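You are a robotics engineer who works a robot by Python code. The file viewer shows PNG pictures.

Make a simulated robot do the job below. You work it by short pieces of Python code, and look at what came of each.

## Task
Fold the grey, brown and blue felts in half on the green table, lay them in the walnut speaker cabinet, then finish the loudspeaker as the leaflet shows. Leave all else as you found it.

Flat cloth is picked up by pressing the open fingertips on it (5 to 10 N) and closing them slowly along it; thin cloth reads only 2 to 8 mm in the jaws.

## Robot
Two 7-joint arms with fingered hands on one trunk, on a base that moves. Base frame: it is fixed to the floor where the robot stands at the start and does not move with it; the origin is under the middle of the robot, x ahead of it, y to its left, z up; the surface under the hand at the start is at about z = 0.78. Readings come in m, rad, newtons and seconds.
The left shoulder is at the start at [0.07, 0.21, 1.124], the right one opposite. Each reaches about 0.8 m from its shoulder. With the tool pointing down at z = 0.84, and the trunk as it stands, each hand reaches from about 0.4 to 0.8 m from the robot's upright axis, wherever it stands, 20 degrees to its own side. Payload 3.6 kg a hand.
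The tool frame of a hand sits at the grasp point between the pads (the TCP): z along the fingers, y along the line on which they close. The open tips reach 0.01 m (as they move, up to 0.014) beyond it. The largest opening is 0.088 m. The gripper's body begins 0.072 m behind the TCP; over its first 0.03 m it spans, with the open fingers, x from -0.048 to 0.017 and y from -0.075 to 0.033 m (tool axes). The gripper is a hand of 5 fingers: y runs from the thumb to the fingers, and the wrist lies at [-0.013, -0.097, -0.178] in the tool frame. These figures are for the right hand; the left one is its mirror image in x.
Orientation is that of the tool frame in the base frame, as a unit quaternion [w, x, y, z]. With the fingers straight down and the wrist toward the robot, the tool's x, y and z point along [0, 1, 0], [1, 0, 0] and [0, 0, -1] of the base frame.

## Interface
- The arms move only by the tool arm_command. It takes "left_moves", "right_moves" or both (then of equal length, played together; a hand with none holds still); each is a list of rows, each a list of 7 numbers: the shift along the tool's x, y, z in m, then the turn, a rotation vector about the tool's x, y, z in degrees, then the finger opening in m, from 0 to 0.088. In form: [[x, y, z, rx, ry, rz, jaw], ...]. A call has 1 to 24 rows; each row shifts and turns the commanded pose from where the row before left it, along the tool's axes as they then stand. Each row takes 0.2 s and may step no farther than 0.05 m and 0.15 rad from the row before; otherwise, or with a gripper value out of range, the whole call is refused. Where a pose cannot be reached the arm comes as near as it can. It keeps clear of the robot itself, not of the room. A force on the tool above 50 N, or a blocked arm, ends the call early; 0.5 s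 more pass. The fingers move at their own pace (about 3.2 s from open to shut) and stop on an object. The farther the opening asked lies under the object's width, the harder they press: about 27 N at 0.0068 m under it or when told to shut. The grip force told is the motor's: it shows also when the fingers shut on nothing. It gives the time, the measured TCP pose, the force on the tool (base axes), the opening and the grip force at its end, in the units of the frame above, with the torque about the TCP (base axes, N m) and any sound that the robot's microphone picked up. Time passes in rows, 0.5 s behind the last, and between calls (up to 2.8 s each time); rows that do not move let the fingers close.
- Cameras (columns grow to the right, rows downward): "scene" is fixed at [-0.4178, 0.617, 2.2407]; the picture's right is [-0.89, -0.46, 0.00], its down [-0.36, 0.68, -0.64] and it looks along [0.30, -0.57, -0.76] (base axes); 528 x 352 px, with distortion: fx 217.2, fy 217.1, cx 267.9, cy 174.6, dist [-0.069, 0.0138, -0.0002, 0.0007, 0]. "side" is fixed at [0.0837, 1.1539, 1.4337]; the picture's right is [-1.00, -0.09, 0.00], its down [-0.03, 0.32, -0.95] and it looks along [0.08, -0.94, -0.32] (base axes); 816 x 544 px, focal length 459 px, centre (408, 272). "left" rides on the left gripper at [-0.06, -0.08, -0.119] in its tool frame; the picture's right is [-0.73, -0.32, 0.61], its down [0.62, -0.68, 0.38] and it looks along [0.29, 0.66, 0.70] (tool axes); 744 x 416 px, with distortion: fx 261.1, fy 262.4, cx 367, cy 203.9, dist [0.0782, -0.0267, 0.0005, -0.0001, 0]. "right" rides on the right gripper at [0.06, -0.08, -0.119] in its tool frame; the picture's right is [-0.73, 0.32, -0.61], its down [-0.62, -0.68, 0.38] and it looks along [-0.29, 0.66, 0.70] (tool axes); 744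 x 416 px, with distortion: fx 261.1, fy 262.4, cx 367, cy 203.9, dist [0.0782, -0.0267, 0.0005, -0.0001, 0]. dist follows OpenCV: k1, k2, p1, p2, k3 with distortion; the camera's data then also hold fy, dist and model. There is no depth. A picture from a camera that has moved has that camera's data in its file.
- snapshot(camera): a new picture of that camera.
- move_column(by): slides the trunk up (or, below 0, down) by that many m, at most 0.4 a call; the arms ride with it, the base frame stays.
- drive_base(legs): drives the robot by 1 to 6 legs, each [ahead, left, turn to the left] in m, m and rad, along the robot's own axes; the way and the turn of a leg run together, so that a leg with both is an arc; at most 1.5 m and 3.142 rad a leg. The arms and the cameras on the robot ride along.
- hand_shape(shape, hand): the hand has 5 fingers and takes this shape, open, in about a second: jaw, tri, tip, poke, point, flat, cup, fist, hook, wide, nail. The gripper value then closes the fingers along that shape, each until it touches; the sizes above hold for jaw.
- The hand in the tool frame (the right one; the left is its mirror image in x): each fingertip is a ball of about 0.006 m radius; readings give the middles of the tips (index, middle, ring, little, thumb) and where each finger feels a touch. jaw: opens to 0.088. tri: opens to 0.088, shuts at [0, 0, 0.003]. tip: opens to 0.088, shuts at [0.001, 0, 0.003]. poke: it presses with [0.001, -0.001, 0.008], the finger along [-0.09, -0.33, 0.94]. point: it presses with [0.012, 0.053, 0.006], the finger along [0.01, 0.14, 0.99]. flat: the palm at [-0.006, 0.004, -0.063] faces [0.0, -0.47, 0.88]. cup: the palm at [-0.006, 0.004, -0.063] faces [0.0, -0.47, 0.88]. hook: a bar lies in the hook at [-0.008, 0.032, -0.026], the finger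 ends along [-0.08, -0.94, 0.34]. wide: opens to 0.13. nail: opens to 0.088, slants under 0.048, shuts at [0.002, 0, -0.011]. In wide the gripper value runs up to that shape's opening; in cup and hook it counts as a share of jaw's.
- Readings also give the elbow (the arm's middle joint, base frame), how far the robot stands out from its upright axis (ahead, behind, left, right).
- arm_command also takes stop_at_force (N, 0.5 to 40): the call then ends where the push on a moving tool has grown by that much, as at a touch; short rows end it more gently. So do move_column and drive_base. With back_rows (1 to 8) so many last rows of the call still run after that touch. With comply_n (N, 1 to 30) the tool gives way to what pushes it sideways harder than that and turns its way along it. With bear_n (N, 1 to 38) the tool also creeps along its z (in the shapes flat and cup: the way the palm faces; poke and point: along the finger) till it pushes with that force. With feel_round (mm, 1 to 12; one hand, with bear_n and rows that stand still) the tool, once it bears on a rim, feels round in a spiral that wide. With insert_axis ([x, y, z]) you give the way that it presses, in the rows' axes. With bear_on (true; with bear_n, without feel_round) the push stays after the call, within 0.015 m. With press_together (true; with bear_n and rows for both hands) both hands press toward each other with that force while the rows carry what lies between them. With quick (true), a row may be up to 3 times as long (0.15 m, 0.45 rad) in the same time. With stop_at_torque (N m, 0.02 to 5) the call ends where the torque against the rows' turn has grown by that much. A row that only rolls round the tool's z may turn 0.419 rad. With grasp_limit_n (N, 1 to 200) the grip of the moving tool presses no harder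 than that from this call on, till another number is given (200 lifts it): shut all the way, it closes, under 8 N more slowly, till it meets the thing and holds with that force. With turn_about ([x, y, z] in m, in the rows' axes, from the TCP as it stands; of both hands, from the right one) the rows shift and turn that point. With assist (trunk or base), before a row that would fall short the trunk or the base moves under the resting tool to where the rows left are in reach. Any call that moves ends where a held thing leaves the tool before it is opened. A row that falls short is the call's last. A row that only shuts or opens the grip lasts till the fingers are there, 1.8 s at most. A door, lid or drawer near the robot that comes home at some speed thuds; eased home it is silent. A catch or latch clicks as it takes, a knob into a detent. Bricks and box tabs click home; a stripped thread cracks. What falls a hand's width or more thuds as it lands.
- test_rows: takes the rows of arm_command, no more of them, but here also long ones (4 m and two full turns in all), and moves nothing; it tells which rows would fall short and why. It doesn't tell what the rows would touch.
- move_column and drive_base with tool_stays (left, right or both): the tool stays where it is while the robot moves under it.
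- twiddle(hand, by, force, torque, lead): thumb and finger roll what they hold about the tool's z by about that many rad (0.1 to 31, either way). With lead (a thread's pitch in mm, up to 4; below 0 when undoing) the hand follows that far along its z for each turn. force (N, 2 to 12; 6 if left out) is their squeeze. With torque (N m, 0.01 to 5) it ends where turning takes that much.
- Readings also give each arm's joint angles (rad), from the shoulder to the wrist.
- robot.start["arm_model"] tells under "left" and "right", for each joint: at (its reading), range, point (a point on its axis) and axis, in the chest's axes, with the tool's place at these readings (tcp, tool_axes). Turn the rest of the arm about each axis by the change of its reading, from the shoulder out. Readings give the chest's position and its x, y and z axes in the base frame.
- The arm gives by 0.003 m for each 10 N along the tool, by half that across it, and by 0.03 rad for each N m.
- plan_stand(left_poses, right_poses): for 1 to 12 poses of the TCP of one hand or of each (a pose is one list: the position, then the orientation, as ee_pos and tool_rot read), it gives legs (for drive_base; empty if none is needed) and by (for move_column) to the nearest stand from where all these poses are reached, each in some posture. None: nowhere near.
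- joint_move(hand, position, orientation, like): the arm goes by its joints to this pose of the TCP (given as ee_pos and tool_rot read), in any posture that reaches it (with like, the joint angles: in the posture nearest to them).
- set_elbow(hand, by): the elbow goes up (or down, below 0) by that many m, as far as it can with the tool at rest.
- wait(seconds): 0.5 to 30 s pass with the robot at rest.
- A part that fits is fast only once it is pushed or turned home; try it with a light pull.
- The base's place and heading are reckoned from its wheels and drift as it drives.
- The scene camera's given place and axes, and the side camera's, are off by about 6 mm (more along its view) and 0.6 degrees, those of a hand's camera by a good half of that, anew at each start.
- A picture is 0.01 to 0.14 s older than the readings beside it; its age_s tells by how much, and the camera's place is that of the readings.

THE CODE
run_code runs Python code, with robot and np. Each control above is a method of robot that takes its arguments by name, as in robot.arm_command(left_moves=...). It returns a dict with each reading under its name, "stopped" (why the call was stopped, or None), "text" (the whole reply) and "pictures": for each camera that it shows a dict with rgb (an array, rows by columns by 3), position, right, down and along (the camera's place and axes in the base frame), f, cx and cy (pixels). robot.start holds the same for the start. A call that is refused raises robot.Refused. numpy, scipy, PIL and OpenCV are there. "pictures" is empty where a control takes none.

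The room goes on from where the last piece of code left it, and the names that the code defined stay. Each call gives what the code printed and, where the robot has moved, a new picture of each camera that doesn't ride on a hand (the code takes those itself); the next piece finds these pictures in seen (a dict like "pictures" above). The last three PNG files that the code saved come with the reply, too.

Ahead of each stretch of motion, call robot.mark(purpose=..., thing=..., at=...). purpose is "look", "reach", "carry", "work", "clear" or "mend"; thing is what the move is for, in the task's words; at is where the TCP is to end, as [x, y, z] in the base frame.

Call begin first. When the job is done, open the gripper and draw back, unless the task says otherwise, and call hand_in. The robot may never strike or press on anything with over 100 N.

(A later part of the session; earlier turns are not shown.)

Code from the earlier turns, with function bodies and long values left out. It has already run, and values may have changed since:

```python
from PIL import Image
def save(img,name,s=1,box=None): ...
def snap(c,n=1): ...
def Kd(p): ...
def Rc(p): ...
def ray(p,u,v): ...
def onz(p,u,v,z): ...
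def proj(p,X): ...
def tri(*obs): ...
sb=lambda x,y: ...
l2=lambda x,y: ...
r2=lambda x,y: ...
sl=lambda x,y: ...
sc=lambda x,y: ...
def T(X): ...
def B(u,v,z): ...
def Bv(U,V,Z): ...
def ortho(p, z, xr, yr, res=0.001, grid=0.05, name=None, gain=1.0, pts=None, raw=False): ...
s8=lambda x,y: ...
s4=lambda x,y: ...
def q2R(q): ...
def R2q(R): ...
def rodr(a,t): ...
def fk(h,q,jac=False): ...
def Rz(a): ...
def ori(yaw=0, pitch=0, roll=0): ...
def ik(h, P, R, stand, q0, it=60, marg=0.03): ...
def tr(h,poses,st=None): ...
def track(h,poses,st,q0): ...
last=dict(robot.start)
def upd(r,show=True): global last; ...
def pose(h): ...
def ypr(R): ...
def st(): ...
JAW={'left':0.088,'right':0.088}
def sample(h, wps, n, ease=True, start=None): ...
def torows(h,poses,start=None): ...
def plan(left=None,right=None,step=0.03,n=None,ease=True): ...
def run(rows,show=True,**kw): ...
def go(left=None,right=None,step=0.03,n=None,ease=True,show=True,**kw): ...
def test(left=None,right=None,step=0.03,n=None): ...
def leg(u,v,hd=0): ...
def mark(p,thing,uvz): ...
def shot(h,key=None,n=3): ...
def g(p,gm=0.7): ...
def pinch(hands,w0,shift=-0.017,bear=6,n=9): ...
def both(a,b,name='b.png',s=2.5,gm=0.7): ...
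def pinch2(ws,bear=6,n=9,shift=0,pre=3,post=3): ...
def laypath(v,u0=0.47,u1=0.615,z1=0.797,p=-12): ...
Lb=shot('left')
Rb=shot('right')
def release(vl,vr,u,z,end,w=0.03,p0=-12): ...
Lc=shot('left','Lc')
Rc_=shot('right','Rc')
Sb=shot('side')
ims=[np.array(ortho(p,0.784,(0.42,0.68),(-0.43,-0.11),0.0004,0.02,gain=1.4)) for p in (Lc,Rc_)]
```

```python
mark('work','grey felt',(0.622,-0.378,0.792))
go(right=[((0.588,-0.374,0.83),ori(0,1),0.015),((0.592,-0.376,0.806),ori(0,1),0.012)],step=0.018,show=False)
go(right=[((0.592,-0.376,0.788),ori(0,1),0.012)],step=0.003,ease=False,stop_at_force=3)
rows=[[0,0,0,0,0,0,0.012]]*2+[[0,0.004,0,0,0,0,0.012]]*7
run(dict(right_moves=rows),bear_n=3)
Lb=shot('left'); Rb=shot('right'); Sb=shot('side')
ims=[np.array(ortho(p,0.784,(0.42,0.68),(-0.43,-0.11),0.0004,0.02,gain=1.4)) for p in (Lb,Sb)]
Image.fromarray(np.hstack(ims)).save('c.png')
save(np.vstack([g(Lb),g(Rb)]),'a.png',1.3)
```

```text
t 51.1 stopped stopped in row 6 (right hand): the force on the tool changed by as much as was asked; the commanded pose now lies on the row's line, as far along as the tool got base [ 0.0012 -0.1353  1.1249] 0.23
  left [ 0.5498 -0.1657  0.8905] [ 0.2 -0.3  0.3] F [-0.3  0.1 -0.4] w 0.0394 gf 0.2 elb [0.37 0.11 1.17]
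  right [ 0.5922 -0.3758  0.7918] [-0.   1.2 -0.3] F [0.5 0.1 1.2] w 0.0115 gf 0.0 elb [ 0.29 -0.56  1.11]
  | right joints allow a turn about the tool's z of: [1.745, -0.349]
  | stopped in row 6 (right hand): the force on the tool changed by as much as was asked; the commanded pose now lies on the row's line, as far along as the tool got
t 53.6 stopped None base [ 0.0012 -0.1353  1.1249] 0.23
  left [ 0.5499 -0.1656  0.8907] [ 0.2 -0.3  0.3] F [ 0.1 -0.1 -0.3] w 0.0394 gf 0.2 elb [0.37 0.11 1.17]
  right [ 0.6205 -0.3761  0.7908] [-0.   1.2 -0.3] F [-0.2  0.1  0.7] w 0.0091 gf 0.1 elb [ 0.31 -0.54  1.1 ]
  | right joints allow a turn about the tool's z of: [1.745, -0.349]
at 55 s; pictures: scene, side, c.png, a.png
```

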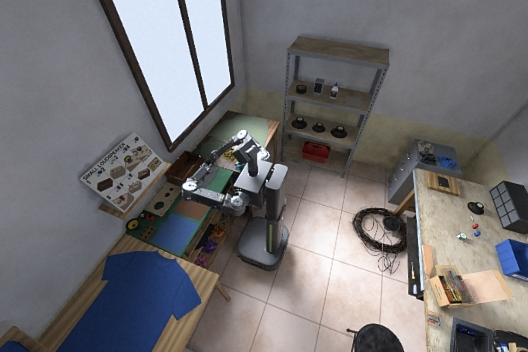

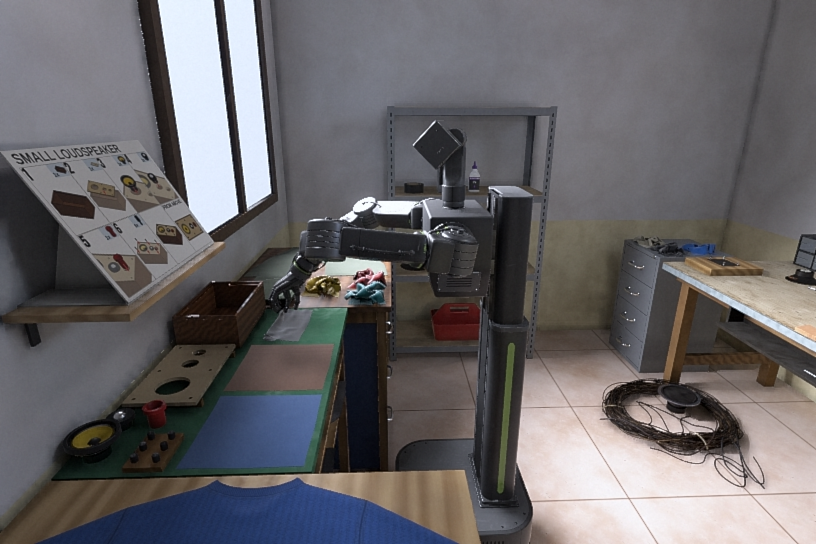

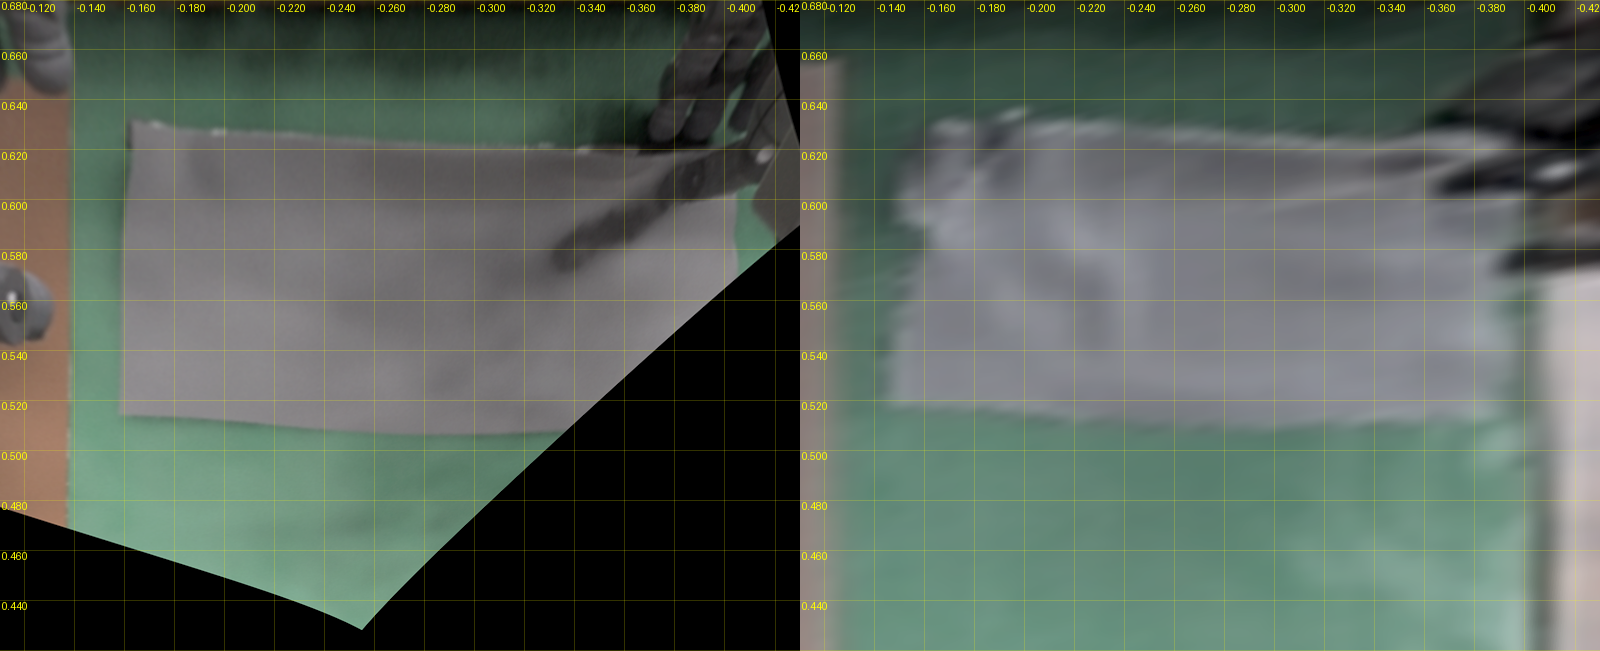

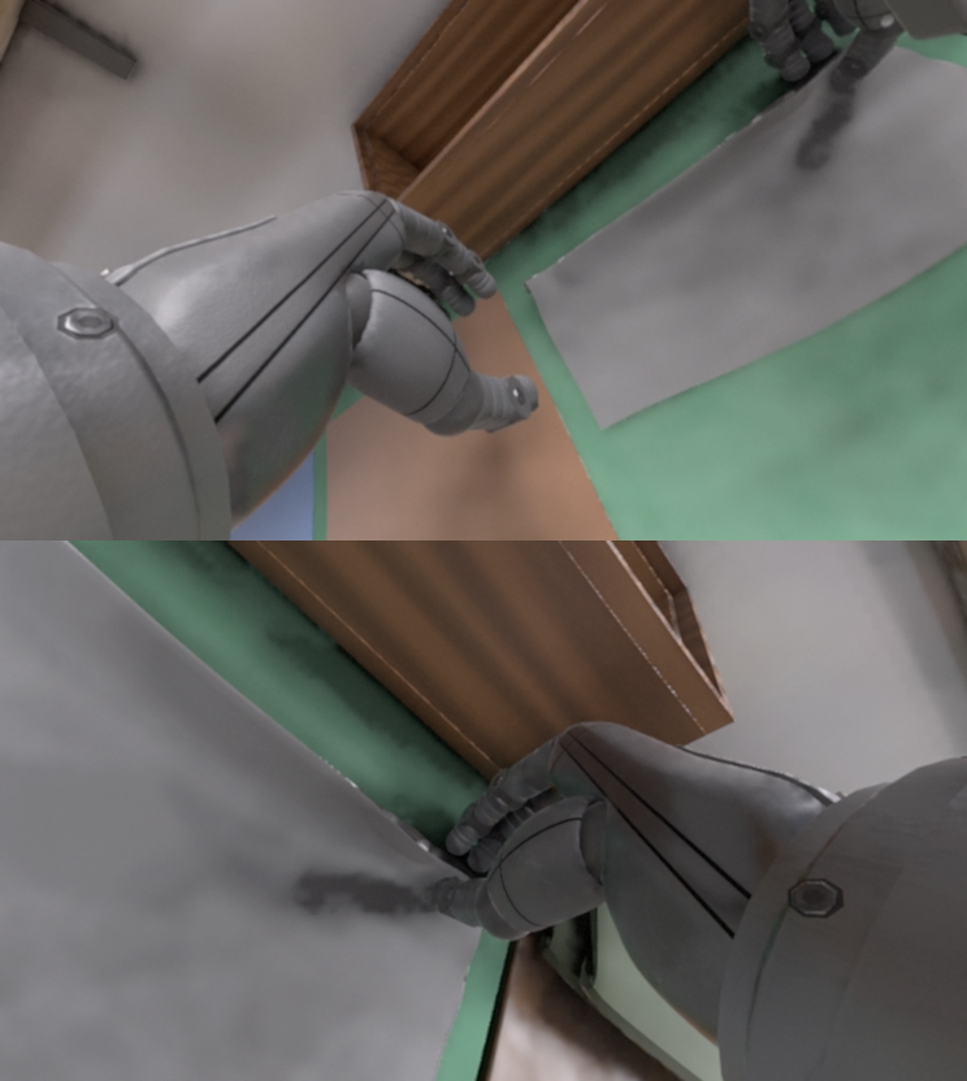

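```python
mark('clear','grey felt',(0.53,-0.33,0.89))
go(right=[((0.622,-0.376,0.803),ori(0,1),0.02),((0.61,-0.372,0.84),ori(0,1),0.035),((0.53,-0.325,0.89),ori(0,1),0.05)],
   left=[((0.53,-0.135,0.89),ori(0,1),0.05)],step=0.018)
Lc=shot('left','Ld'); Rc_=shot('right','Rd'); Sb=shot('side')
ims=[np.array(ortho(p,0.784,(0.42,0.68),(-0.43,-0.11),0.0004,0.02,gain=1.4)) for p in (Lc,Rc_)]
Image.fromarray(np.hstack(ims)).save('c.png')
save(g(Sb),'b.png',9,(220,290,360,360))
```

```text
t 57.0 stopped None base [ 0.0012 -0.1353  1.1262] 0.23
  left [ 0.53   -0.1344  0.8903] [0.2 0.8 0.3] F [-0.1 -0.8 -0.4] w 0.0491 gf 0.0 elb [0.37 0.14 1.17]
  right [ 0.5302 -0.3255  0.8903] [-0.   1.   0.3] F [-0.2  0.   0.2] w 0.0502 gf 0.0 elb [ 0.28 -0.57  1.15]
  | left joints allow a turn about the tool's z of: [0.873, -1.396]
  | right joints allow a turn about the tool's z of: [1.745, -2.269]
at 57 s; pictures: scene, side, c.png, b.png
```

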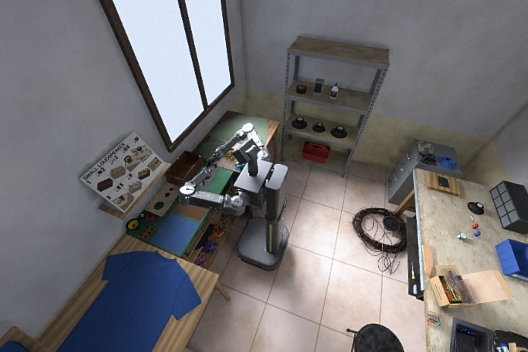

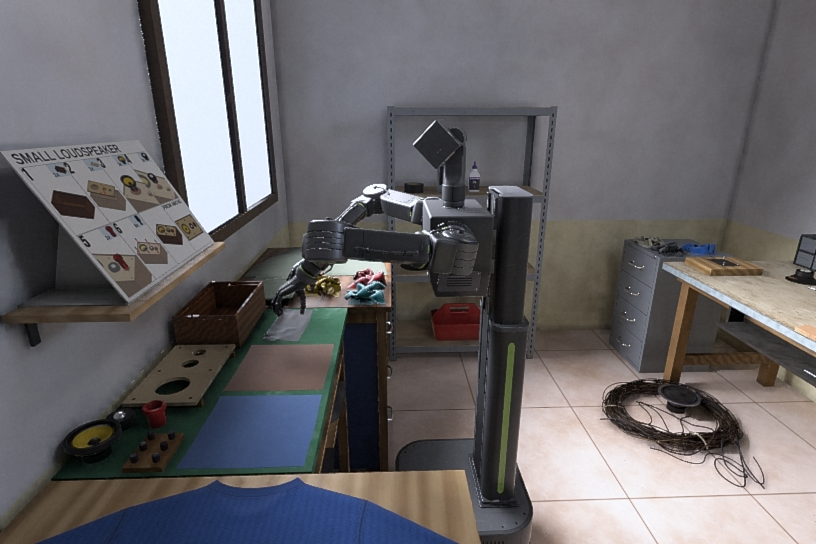

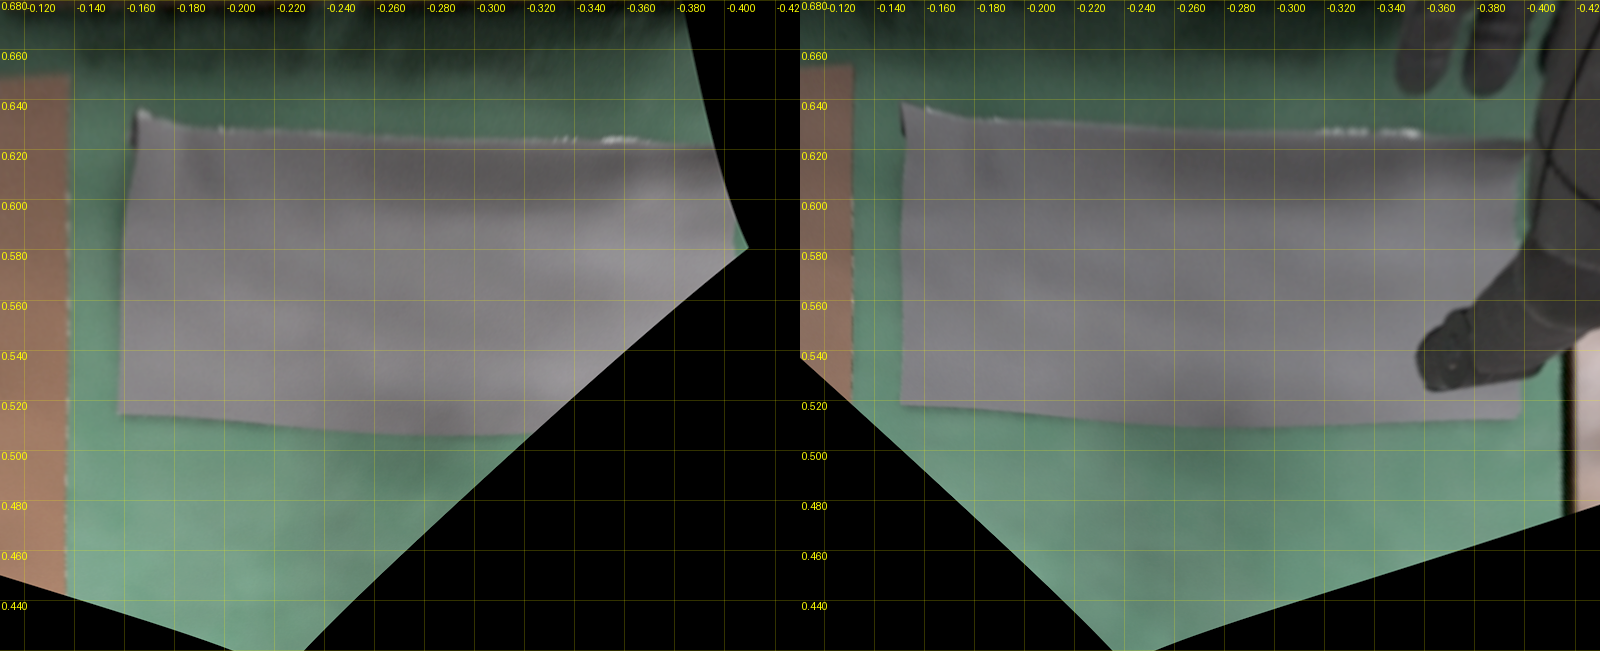

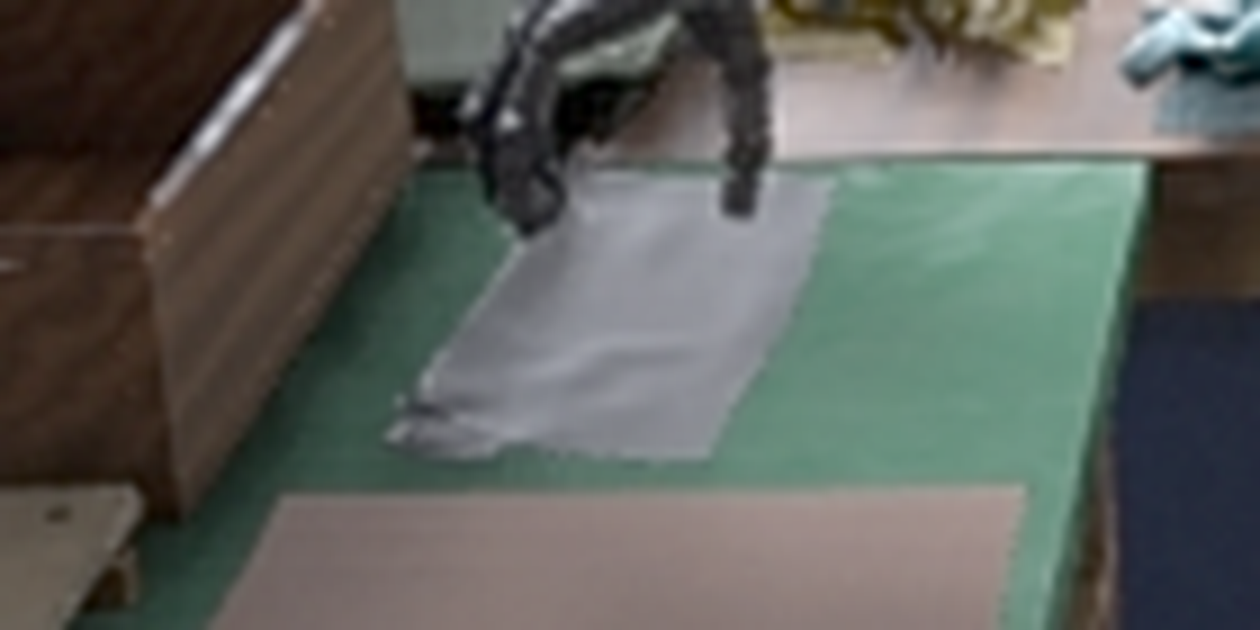

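```python
mark('reach','brown felt',(0.53,-0.108,0.79))
upd(robot.drive_base(legs=[leg(0.0,0.115,0)]))
Le=shot('left','Le'); Re=shot('right','Re')
ims=[np.array(ortho(p,0.782,(0.36,0.70),(-0.17,0.17),0.0005,0.02,gain=1.4)) for p in (Le,Re)]
Image.fromarray(np.hstack(ims)).save('c.png')
save(np.vstack([g(Le),g(Re)]),'a.png',1.5)
```

```text
t 59.0 stopped None base [0.0036 0.1154 1.1262] -0.17
  left [0.5283 0.113  0.8901] [0.3 1.  0.3] F [-0.  -0.2  0.1] w 0.0491 gf 0.2 elb [0.37 0.39 1.17]
  right [ 0.5283 -0.0772  0.8901] [0.1 0.9 0.3] F [0.6 0.  0.5] w 0.0502 gf 0.1 elb [ 0.28 -0.32  1.15]
at 59 s; pictures: scene, side, c.png, a.png
```

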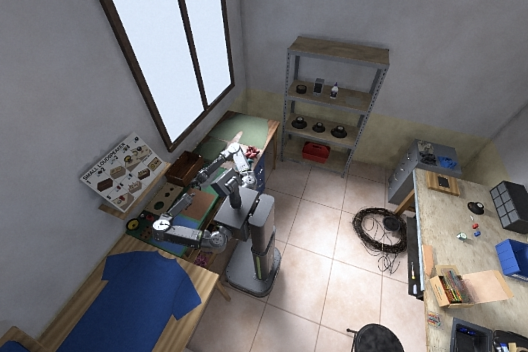

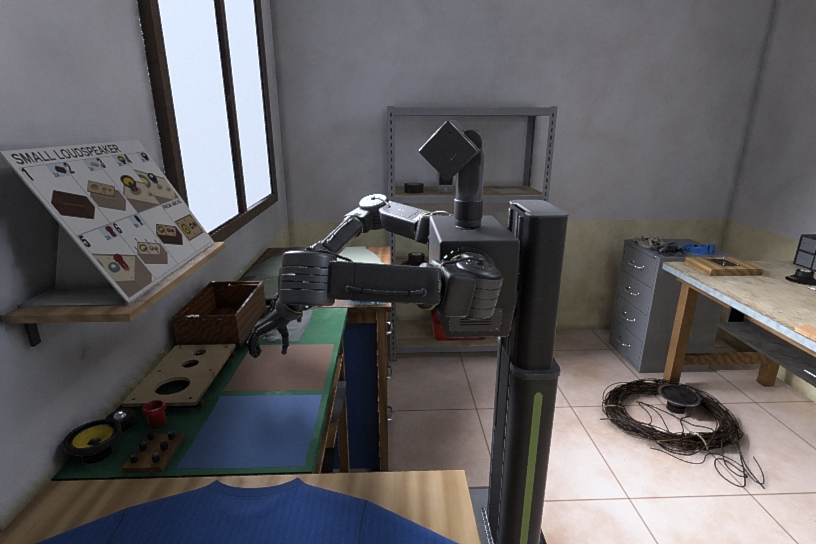

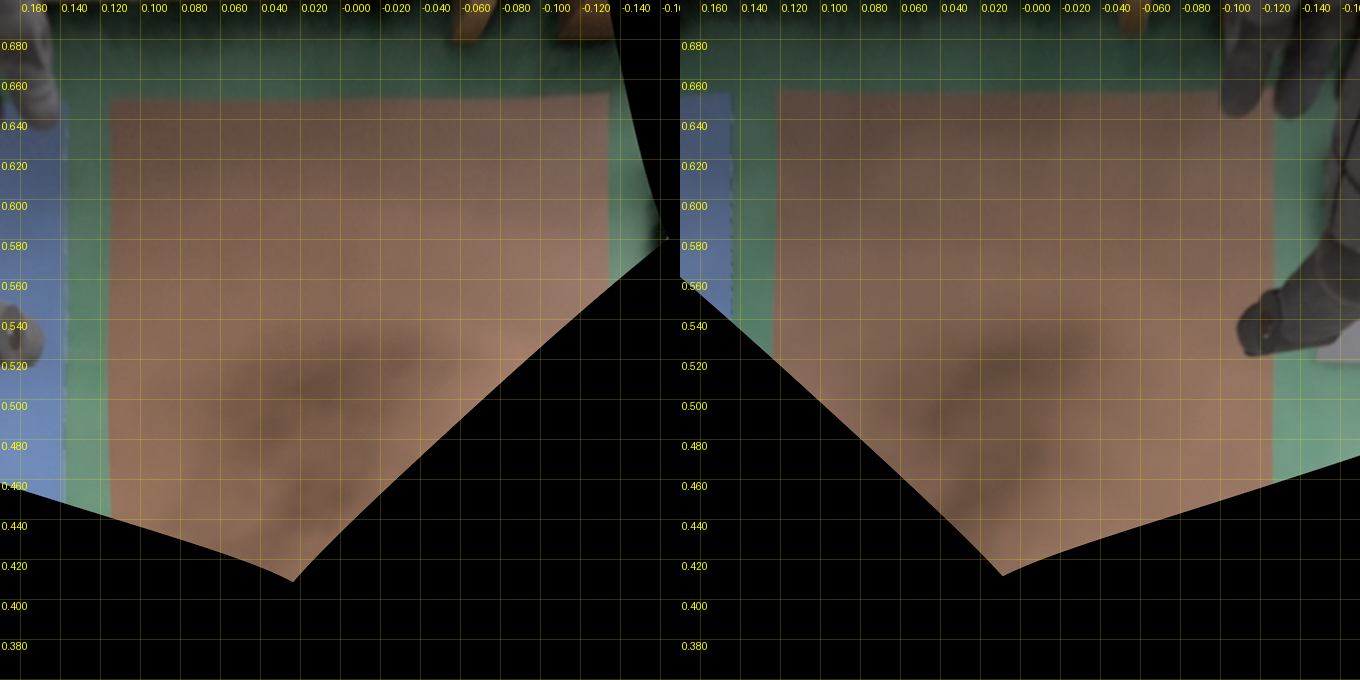

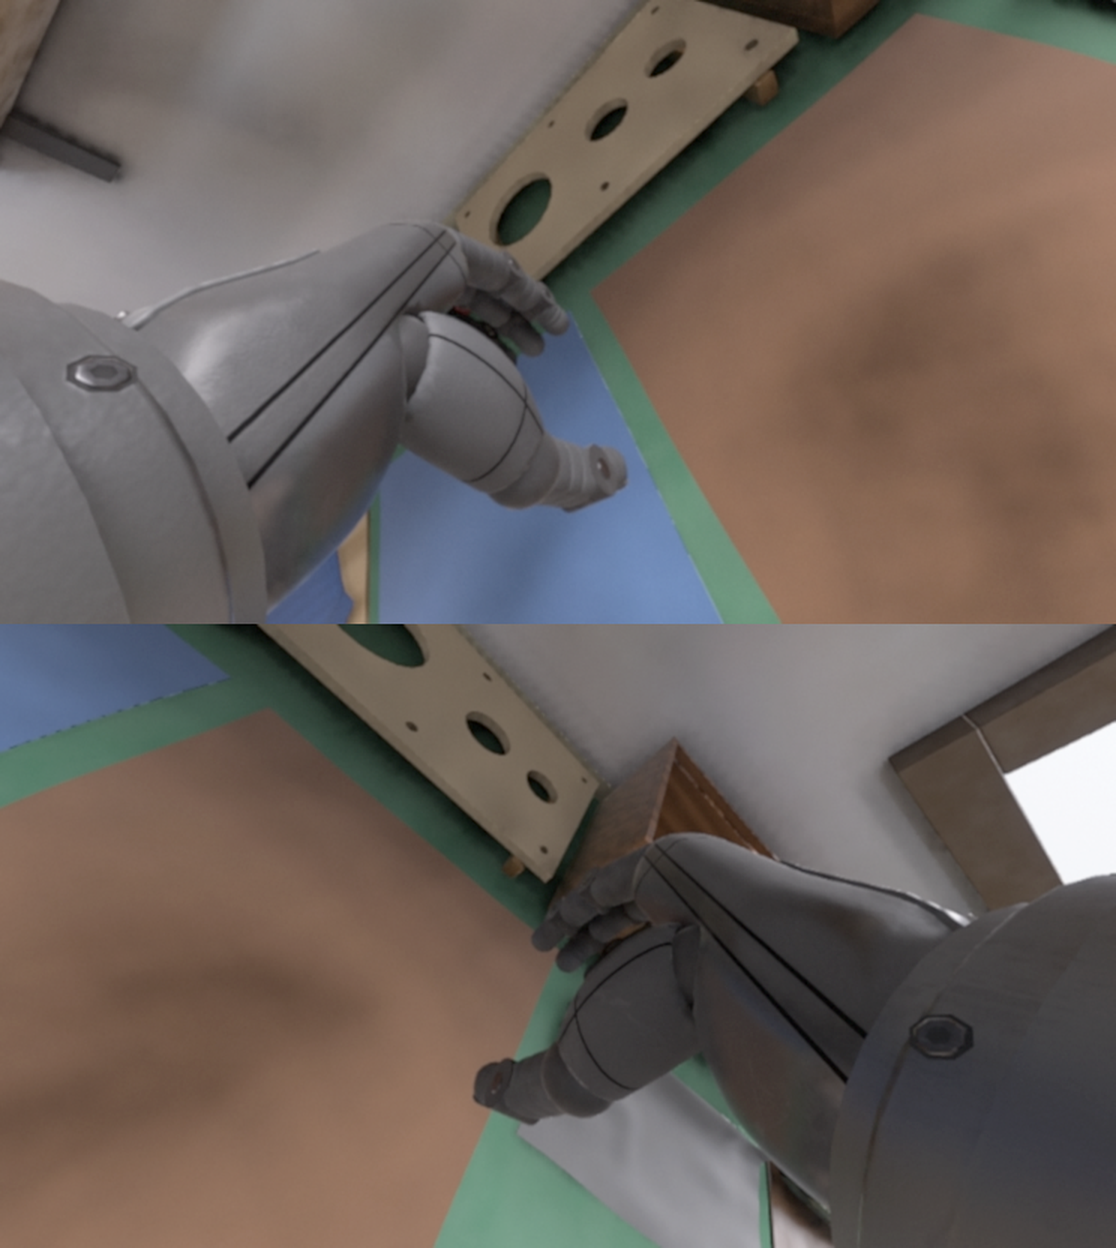

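```python
def touch2(l,r,w,zh=0.803,pl=1.5,pr=2):
    go(left=[((l[0],l[1],zh),ori(0,pl),w)],right=[((r[0],r[1],zh),ori(0,pr),w)],step=0.018,show=False)
    go(left=[((l[0],l[1],0.786),ori(0,pl),w)],right=[((r[0],r[1],0.786),ori(0,pr),w)],step=0.003,ease=False,stop_at_force=4,show=False)
def shut2(w,bear=8,n=10,pre=4,post=4):
    seq=[w]*pre+[max(0,w*(1-(i+1)/n)) for i in range(n)]+[0]*post
    for k in range(4):
        rows=[[0,0,0,0,0,0,j] for j in seq]
        r=run(dict(left_moves=rows,right_moves=rows),bear_n=bear,show=False)
        print(r['stopped'],last['left_gripper_width'],last['right_gripper_width'])
        if not r['stopped']: break
        if 'held thing' not in r['stopped']: break
        seq=[0]*7
    st()
touch2((0.5275,0.091),(0.5275,-0.104),0.05)
st(); print(last['left_fingertips'],last['right_fingertips'])
mark('work','brown felt',(0.5275,-0.104,0.79))
shut2(0.05)
print(last['left_fingertips'],last['right_fingertips'])
Lb=shot('left'); Rb=shot('right'); Sb=shot('side')
both(Lb,Rb)
ortho(Sb,0.782,(0.36,0.70),(-0.2,0.2),0.0005,0.02,gain=1.4,name='c.png')
```

```text
t 62.6 stopped stopped in row 6 (right hand): the force on the tool changed by as much as was asked; the commanded pose now lies on the row's line, as far along as the tool got base [0.0035 0.1159 1.1253] -0.17
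  left [0.5282 0.0916 0.791 ] [-0.2  1.2  0. ] F [0.4 0.7 0.7] w 0.0498 gf 0.0 elb [0.38 0.36 1.11]
  right [ 0.5279 -0.1026  0.7917] [0.1 1.7 0.3] F [0.1 0.6 1.7] w 0.0506 gf 0.1 elb [ 0.27 -0.33  1.1 ]
  | left joints allow a turn about the tool's z of: [1.047, -1.396]
  | right joints allow a turn about the tool's z of: [2.094, -0.698]
  | stopped in row 6 (right hand): the force on the tool changed by as much as was asked; the commanded pose now lies on the row's line, as far along as the tool got
[[-0.0057, 0.0308, 0.0023], [0.009, 0.0305, 0.0029], [0.0237, 0.0313, -0.0007], [0.0357, 0.0332, -0.0106], [-0.0002, -0.0323, 0.0024]] [[0.005, 0.0314, 0.0035], [-0.0089, 0.0304, 0.0025], [-0.0243, 0.0309, 0.0002], [-0.0359, 0.0326, -0.0093], [0.0002, -0.0321, 0.0019]]
stopped in row 15 (left hand): the held thing left the tool; the commanded pose is now the measured one 0.0013 0.0045
None 0.0 0.0013
t 70.0 stopped None base [0.0036 0.1159 1.1256] -0.17
  left [0.5285 0.0899 0.7899] [-0.2  1.9 -0.3] F [-0.3  0.4  8.3] w 0.0 gf 27.6 elb [0.38 0.36 1.11]
  right [ 0.5289 -0.1033  0.7903] [-0.1  2.5  0.5] F [-0.4  1.7  7.1] w 0.0013 gf 27.1 elb [ 0.27 -0.33  1.1 ]
  | left_mean force: [0.15, 0.05, 6.65]
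  | right_mean force: [-0.74, 0.16, 6.84]
  | left joints allow a turn about the tool's z of: [1.047, -1.396]
  | right joints allow a turn about the tool's z of: [2.094, -0.698]
[[-0.0053, 0.0131, 0.0037], [0.0091, -0.0008, 0.0017], [0.0227, 0.0027, 0.001], [0.0351, 0.0025, -0.0095], [0.0, 0.0115, -0.0014]] [[0.0046, 0.0073, 0.0029], [-0.0095, 0.0073, 0.0014], [-0.0229, 0.0007, 0.0004], [-0.0345, 0.0028, -0.0105], [0.0, 0.0011, -0.0002]]
at 70 s; pictures: scene, side, b.png, c.png
```

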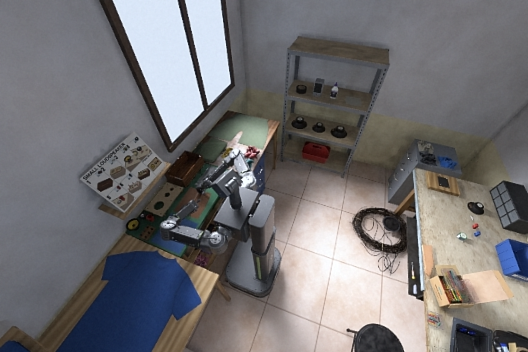

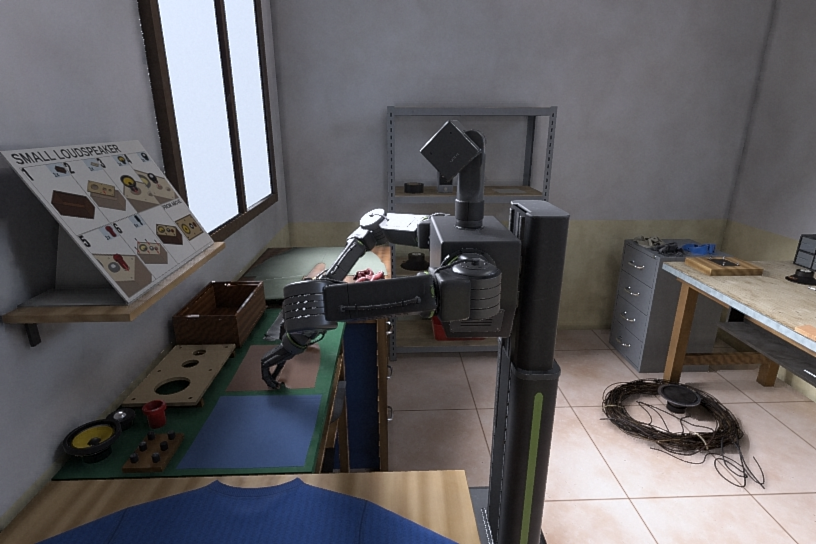

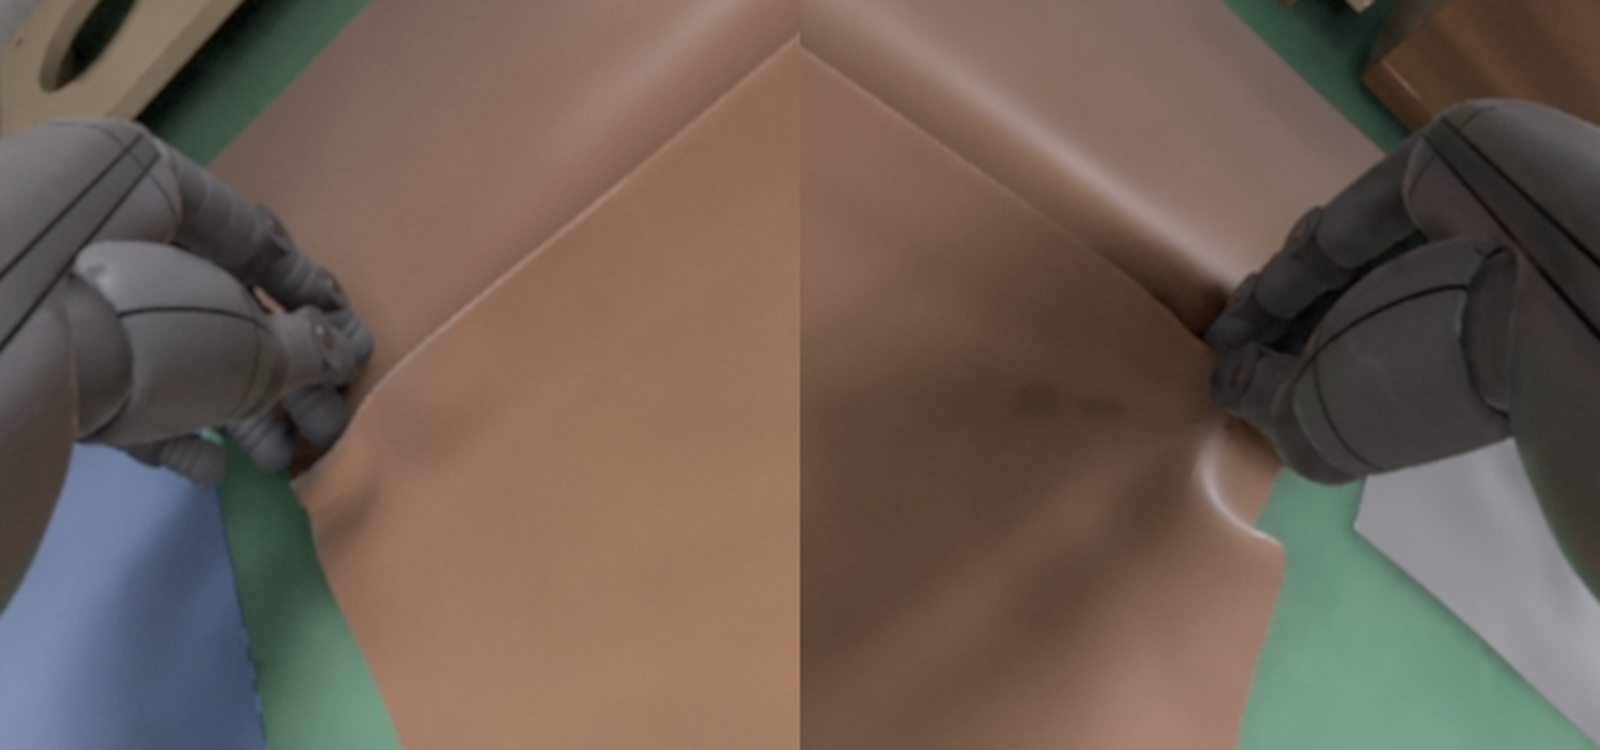

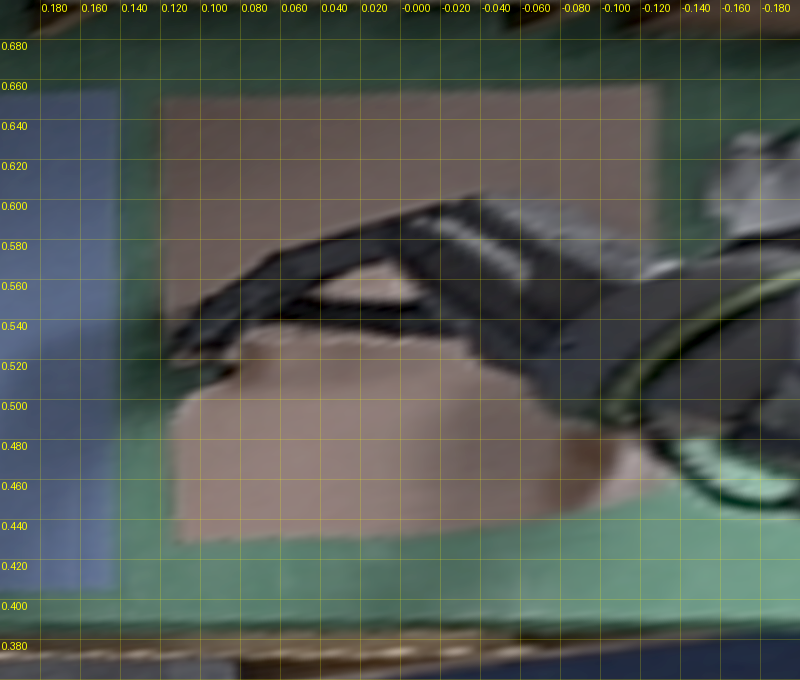

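```python
ims=[np.array(ortho(p,0.793,(0.44,0.60),(-0.15,0.15),0.0003,0.02,gain=1.4)) for p in (Lb,Rb)]
Image.fromarray(np.vstack(ims)).save('c.png')
save(np.vstack([g(Lb),g(Rb)]),'a.png',1.5)
save(g(Sb),'b.png',9,(210,330,350,410))
```

```text
at 70 s; pictures: c.png, a.png, b.png
```

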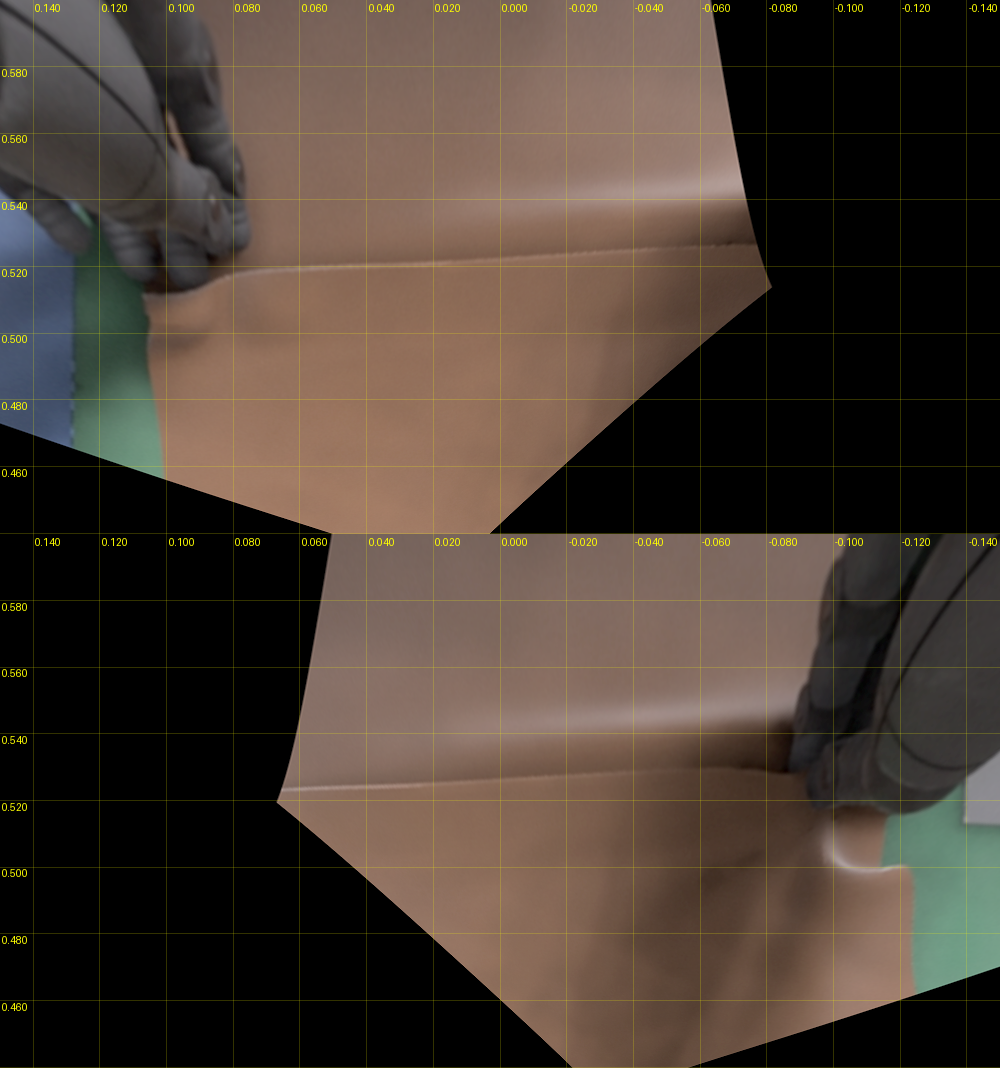

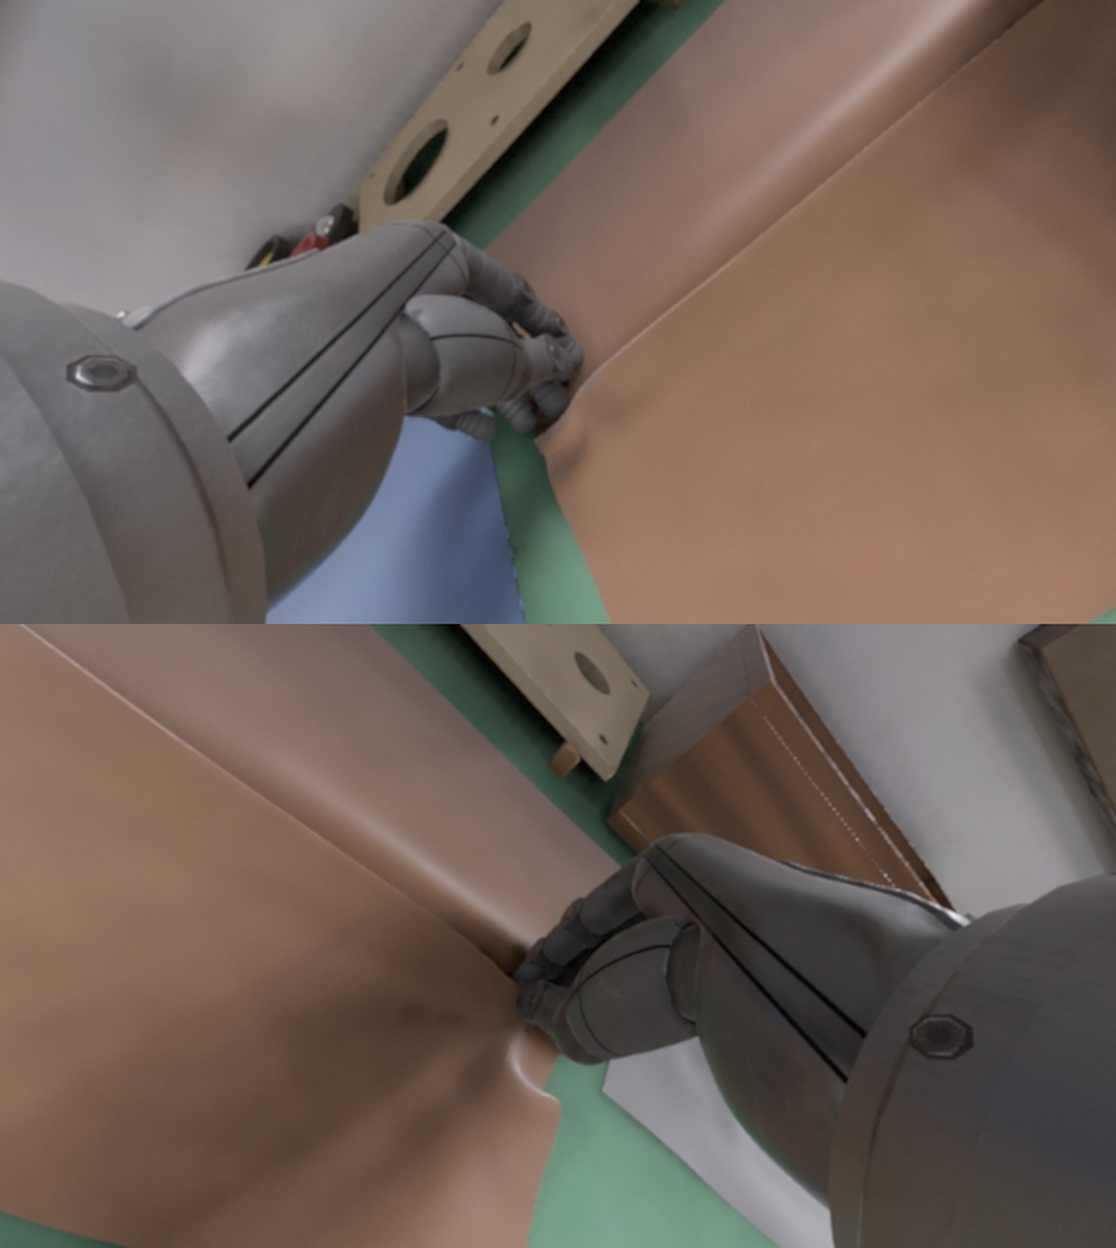

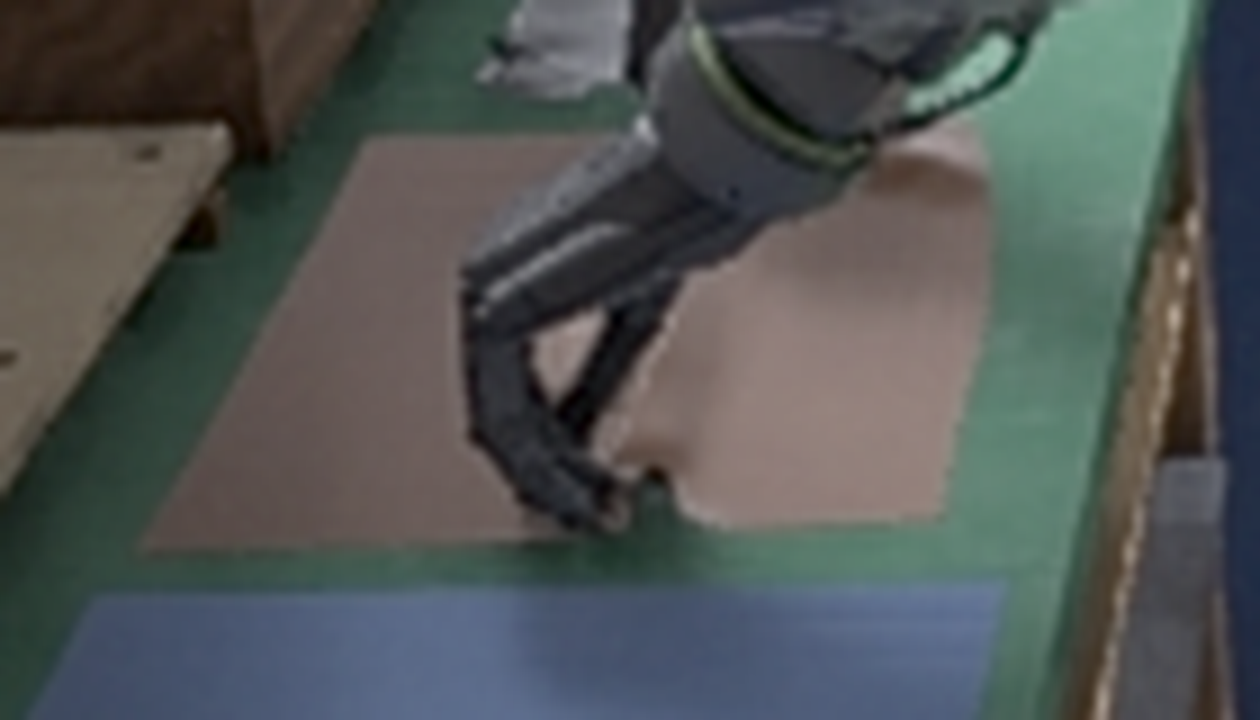

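```python
mark('mend','brown felt',(0.514,0.088,0.79))
go(left=[((0.535,0.090,0.812),ori(0,1),0.028),((0.515,0.088,0.812),ori(0,0),0.032)],n=7,show=False)
go(left=[((0.514,0.088,0.787),ori(0,0),0.032)],step=0.004,ease=False,stop_at_force=3,show=False)
La=shot('left')
def shut1(h,bear=5,n=7):
    for k in range(3):
        r=run({h+'_moves':[[0,0,0,0,0,0,0]]*n},bear_n=bear,show=False)
        if not r['stopped'] or 'held thing' not in r['stopped']: break
        print(r['stopped']); n=4
    st()
shut1('left',4)
print(last['left_fingertips'],last['right_fingertips'])
Lb=shot('left'); Rb=shot('right')
both(La,Rb,'a.png');both(Lb,Rb)
```

```text
t 78.0 stopped None base [0.0035 0.1159 1.1255] -0.17
  left [0.5146 0.0868 0.7902] [ 0.1 -0.  -0.2] F [-1.  -1.3  3.8] w 0.0 gf 26.8 elb [0.38 0.36 1.11]
  right [ 0.5293 -0.1036  0.7906] [-0.1  2.4  0.6] F [-1.1  0.7  3. ] w 0.001 gf 27.3 elb [ 0.27 -0.33  1.1 ]
  | left_mean force: [-1.09, -1.05, 2.66]
  | right_mean force: [-1.18, 0.63, 3.02]
  | left joints allow a turn about the tool's z of: [1.047, -1.396]
[[-0.0036, 0.0121, 0.0031], [0.0088, 0.0003, 0.0035], [0.0231, 0.0009, -0.0006], [0.0349, 0.0036, -0.0101], [-0.0026, 0.0011, 0.0025]] [[0.0053, 0.0062, 0.0038], [-0.0088, 0.0062, 0.0026], [-0.0229, 0.0007, 0.0004], [-0.0345, 0.0028, -0.0105], [0.0, 0.0011, -0.0002]]
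at 78 s; pictures: scene, side, a.png, b.png
```

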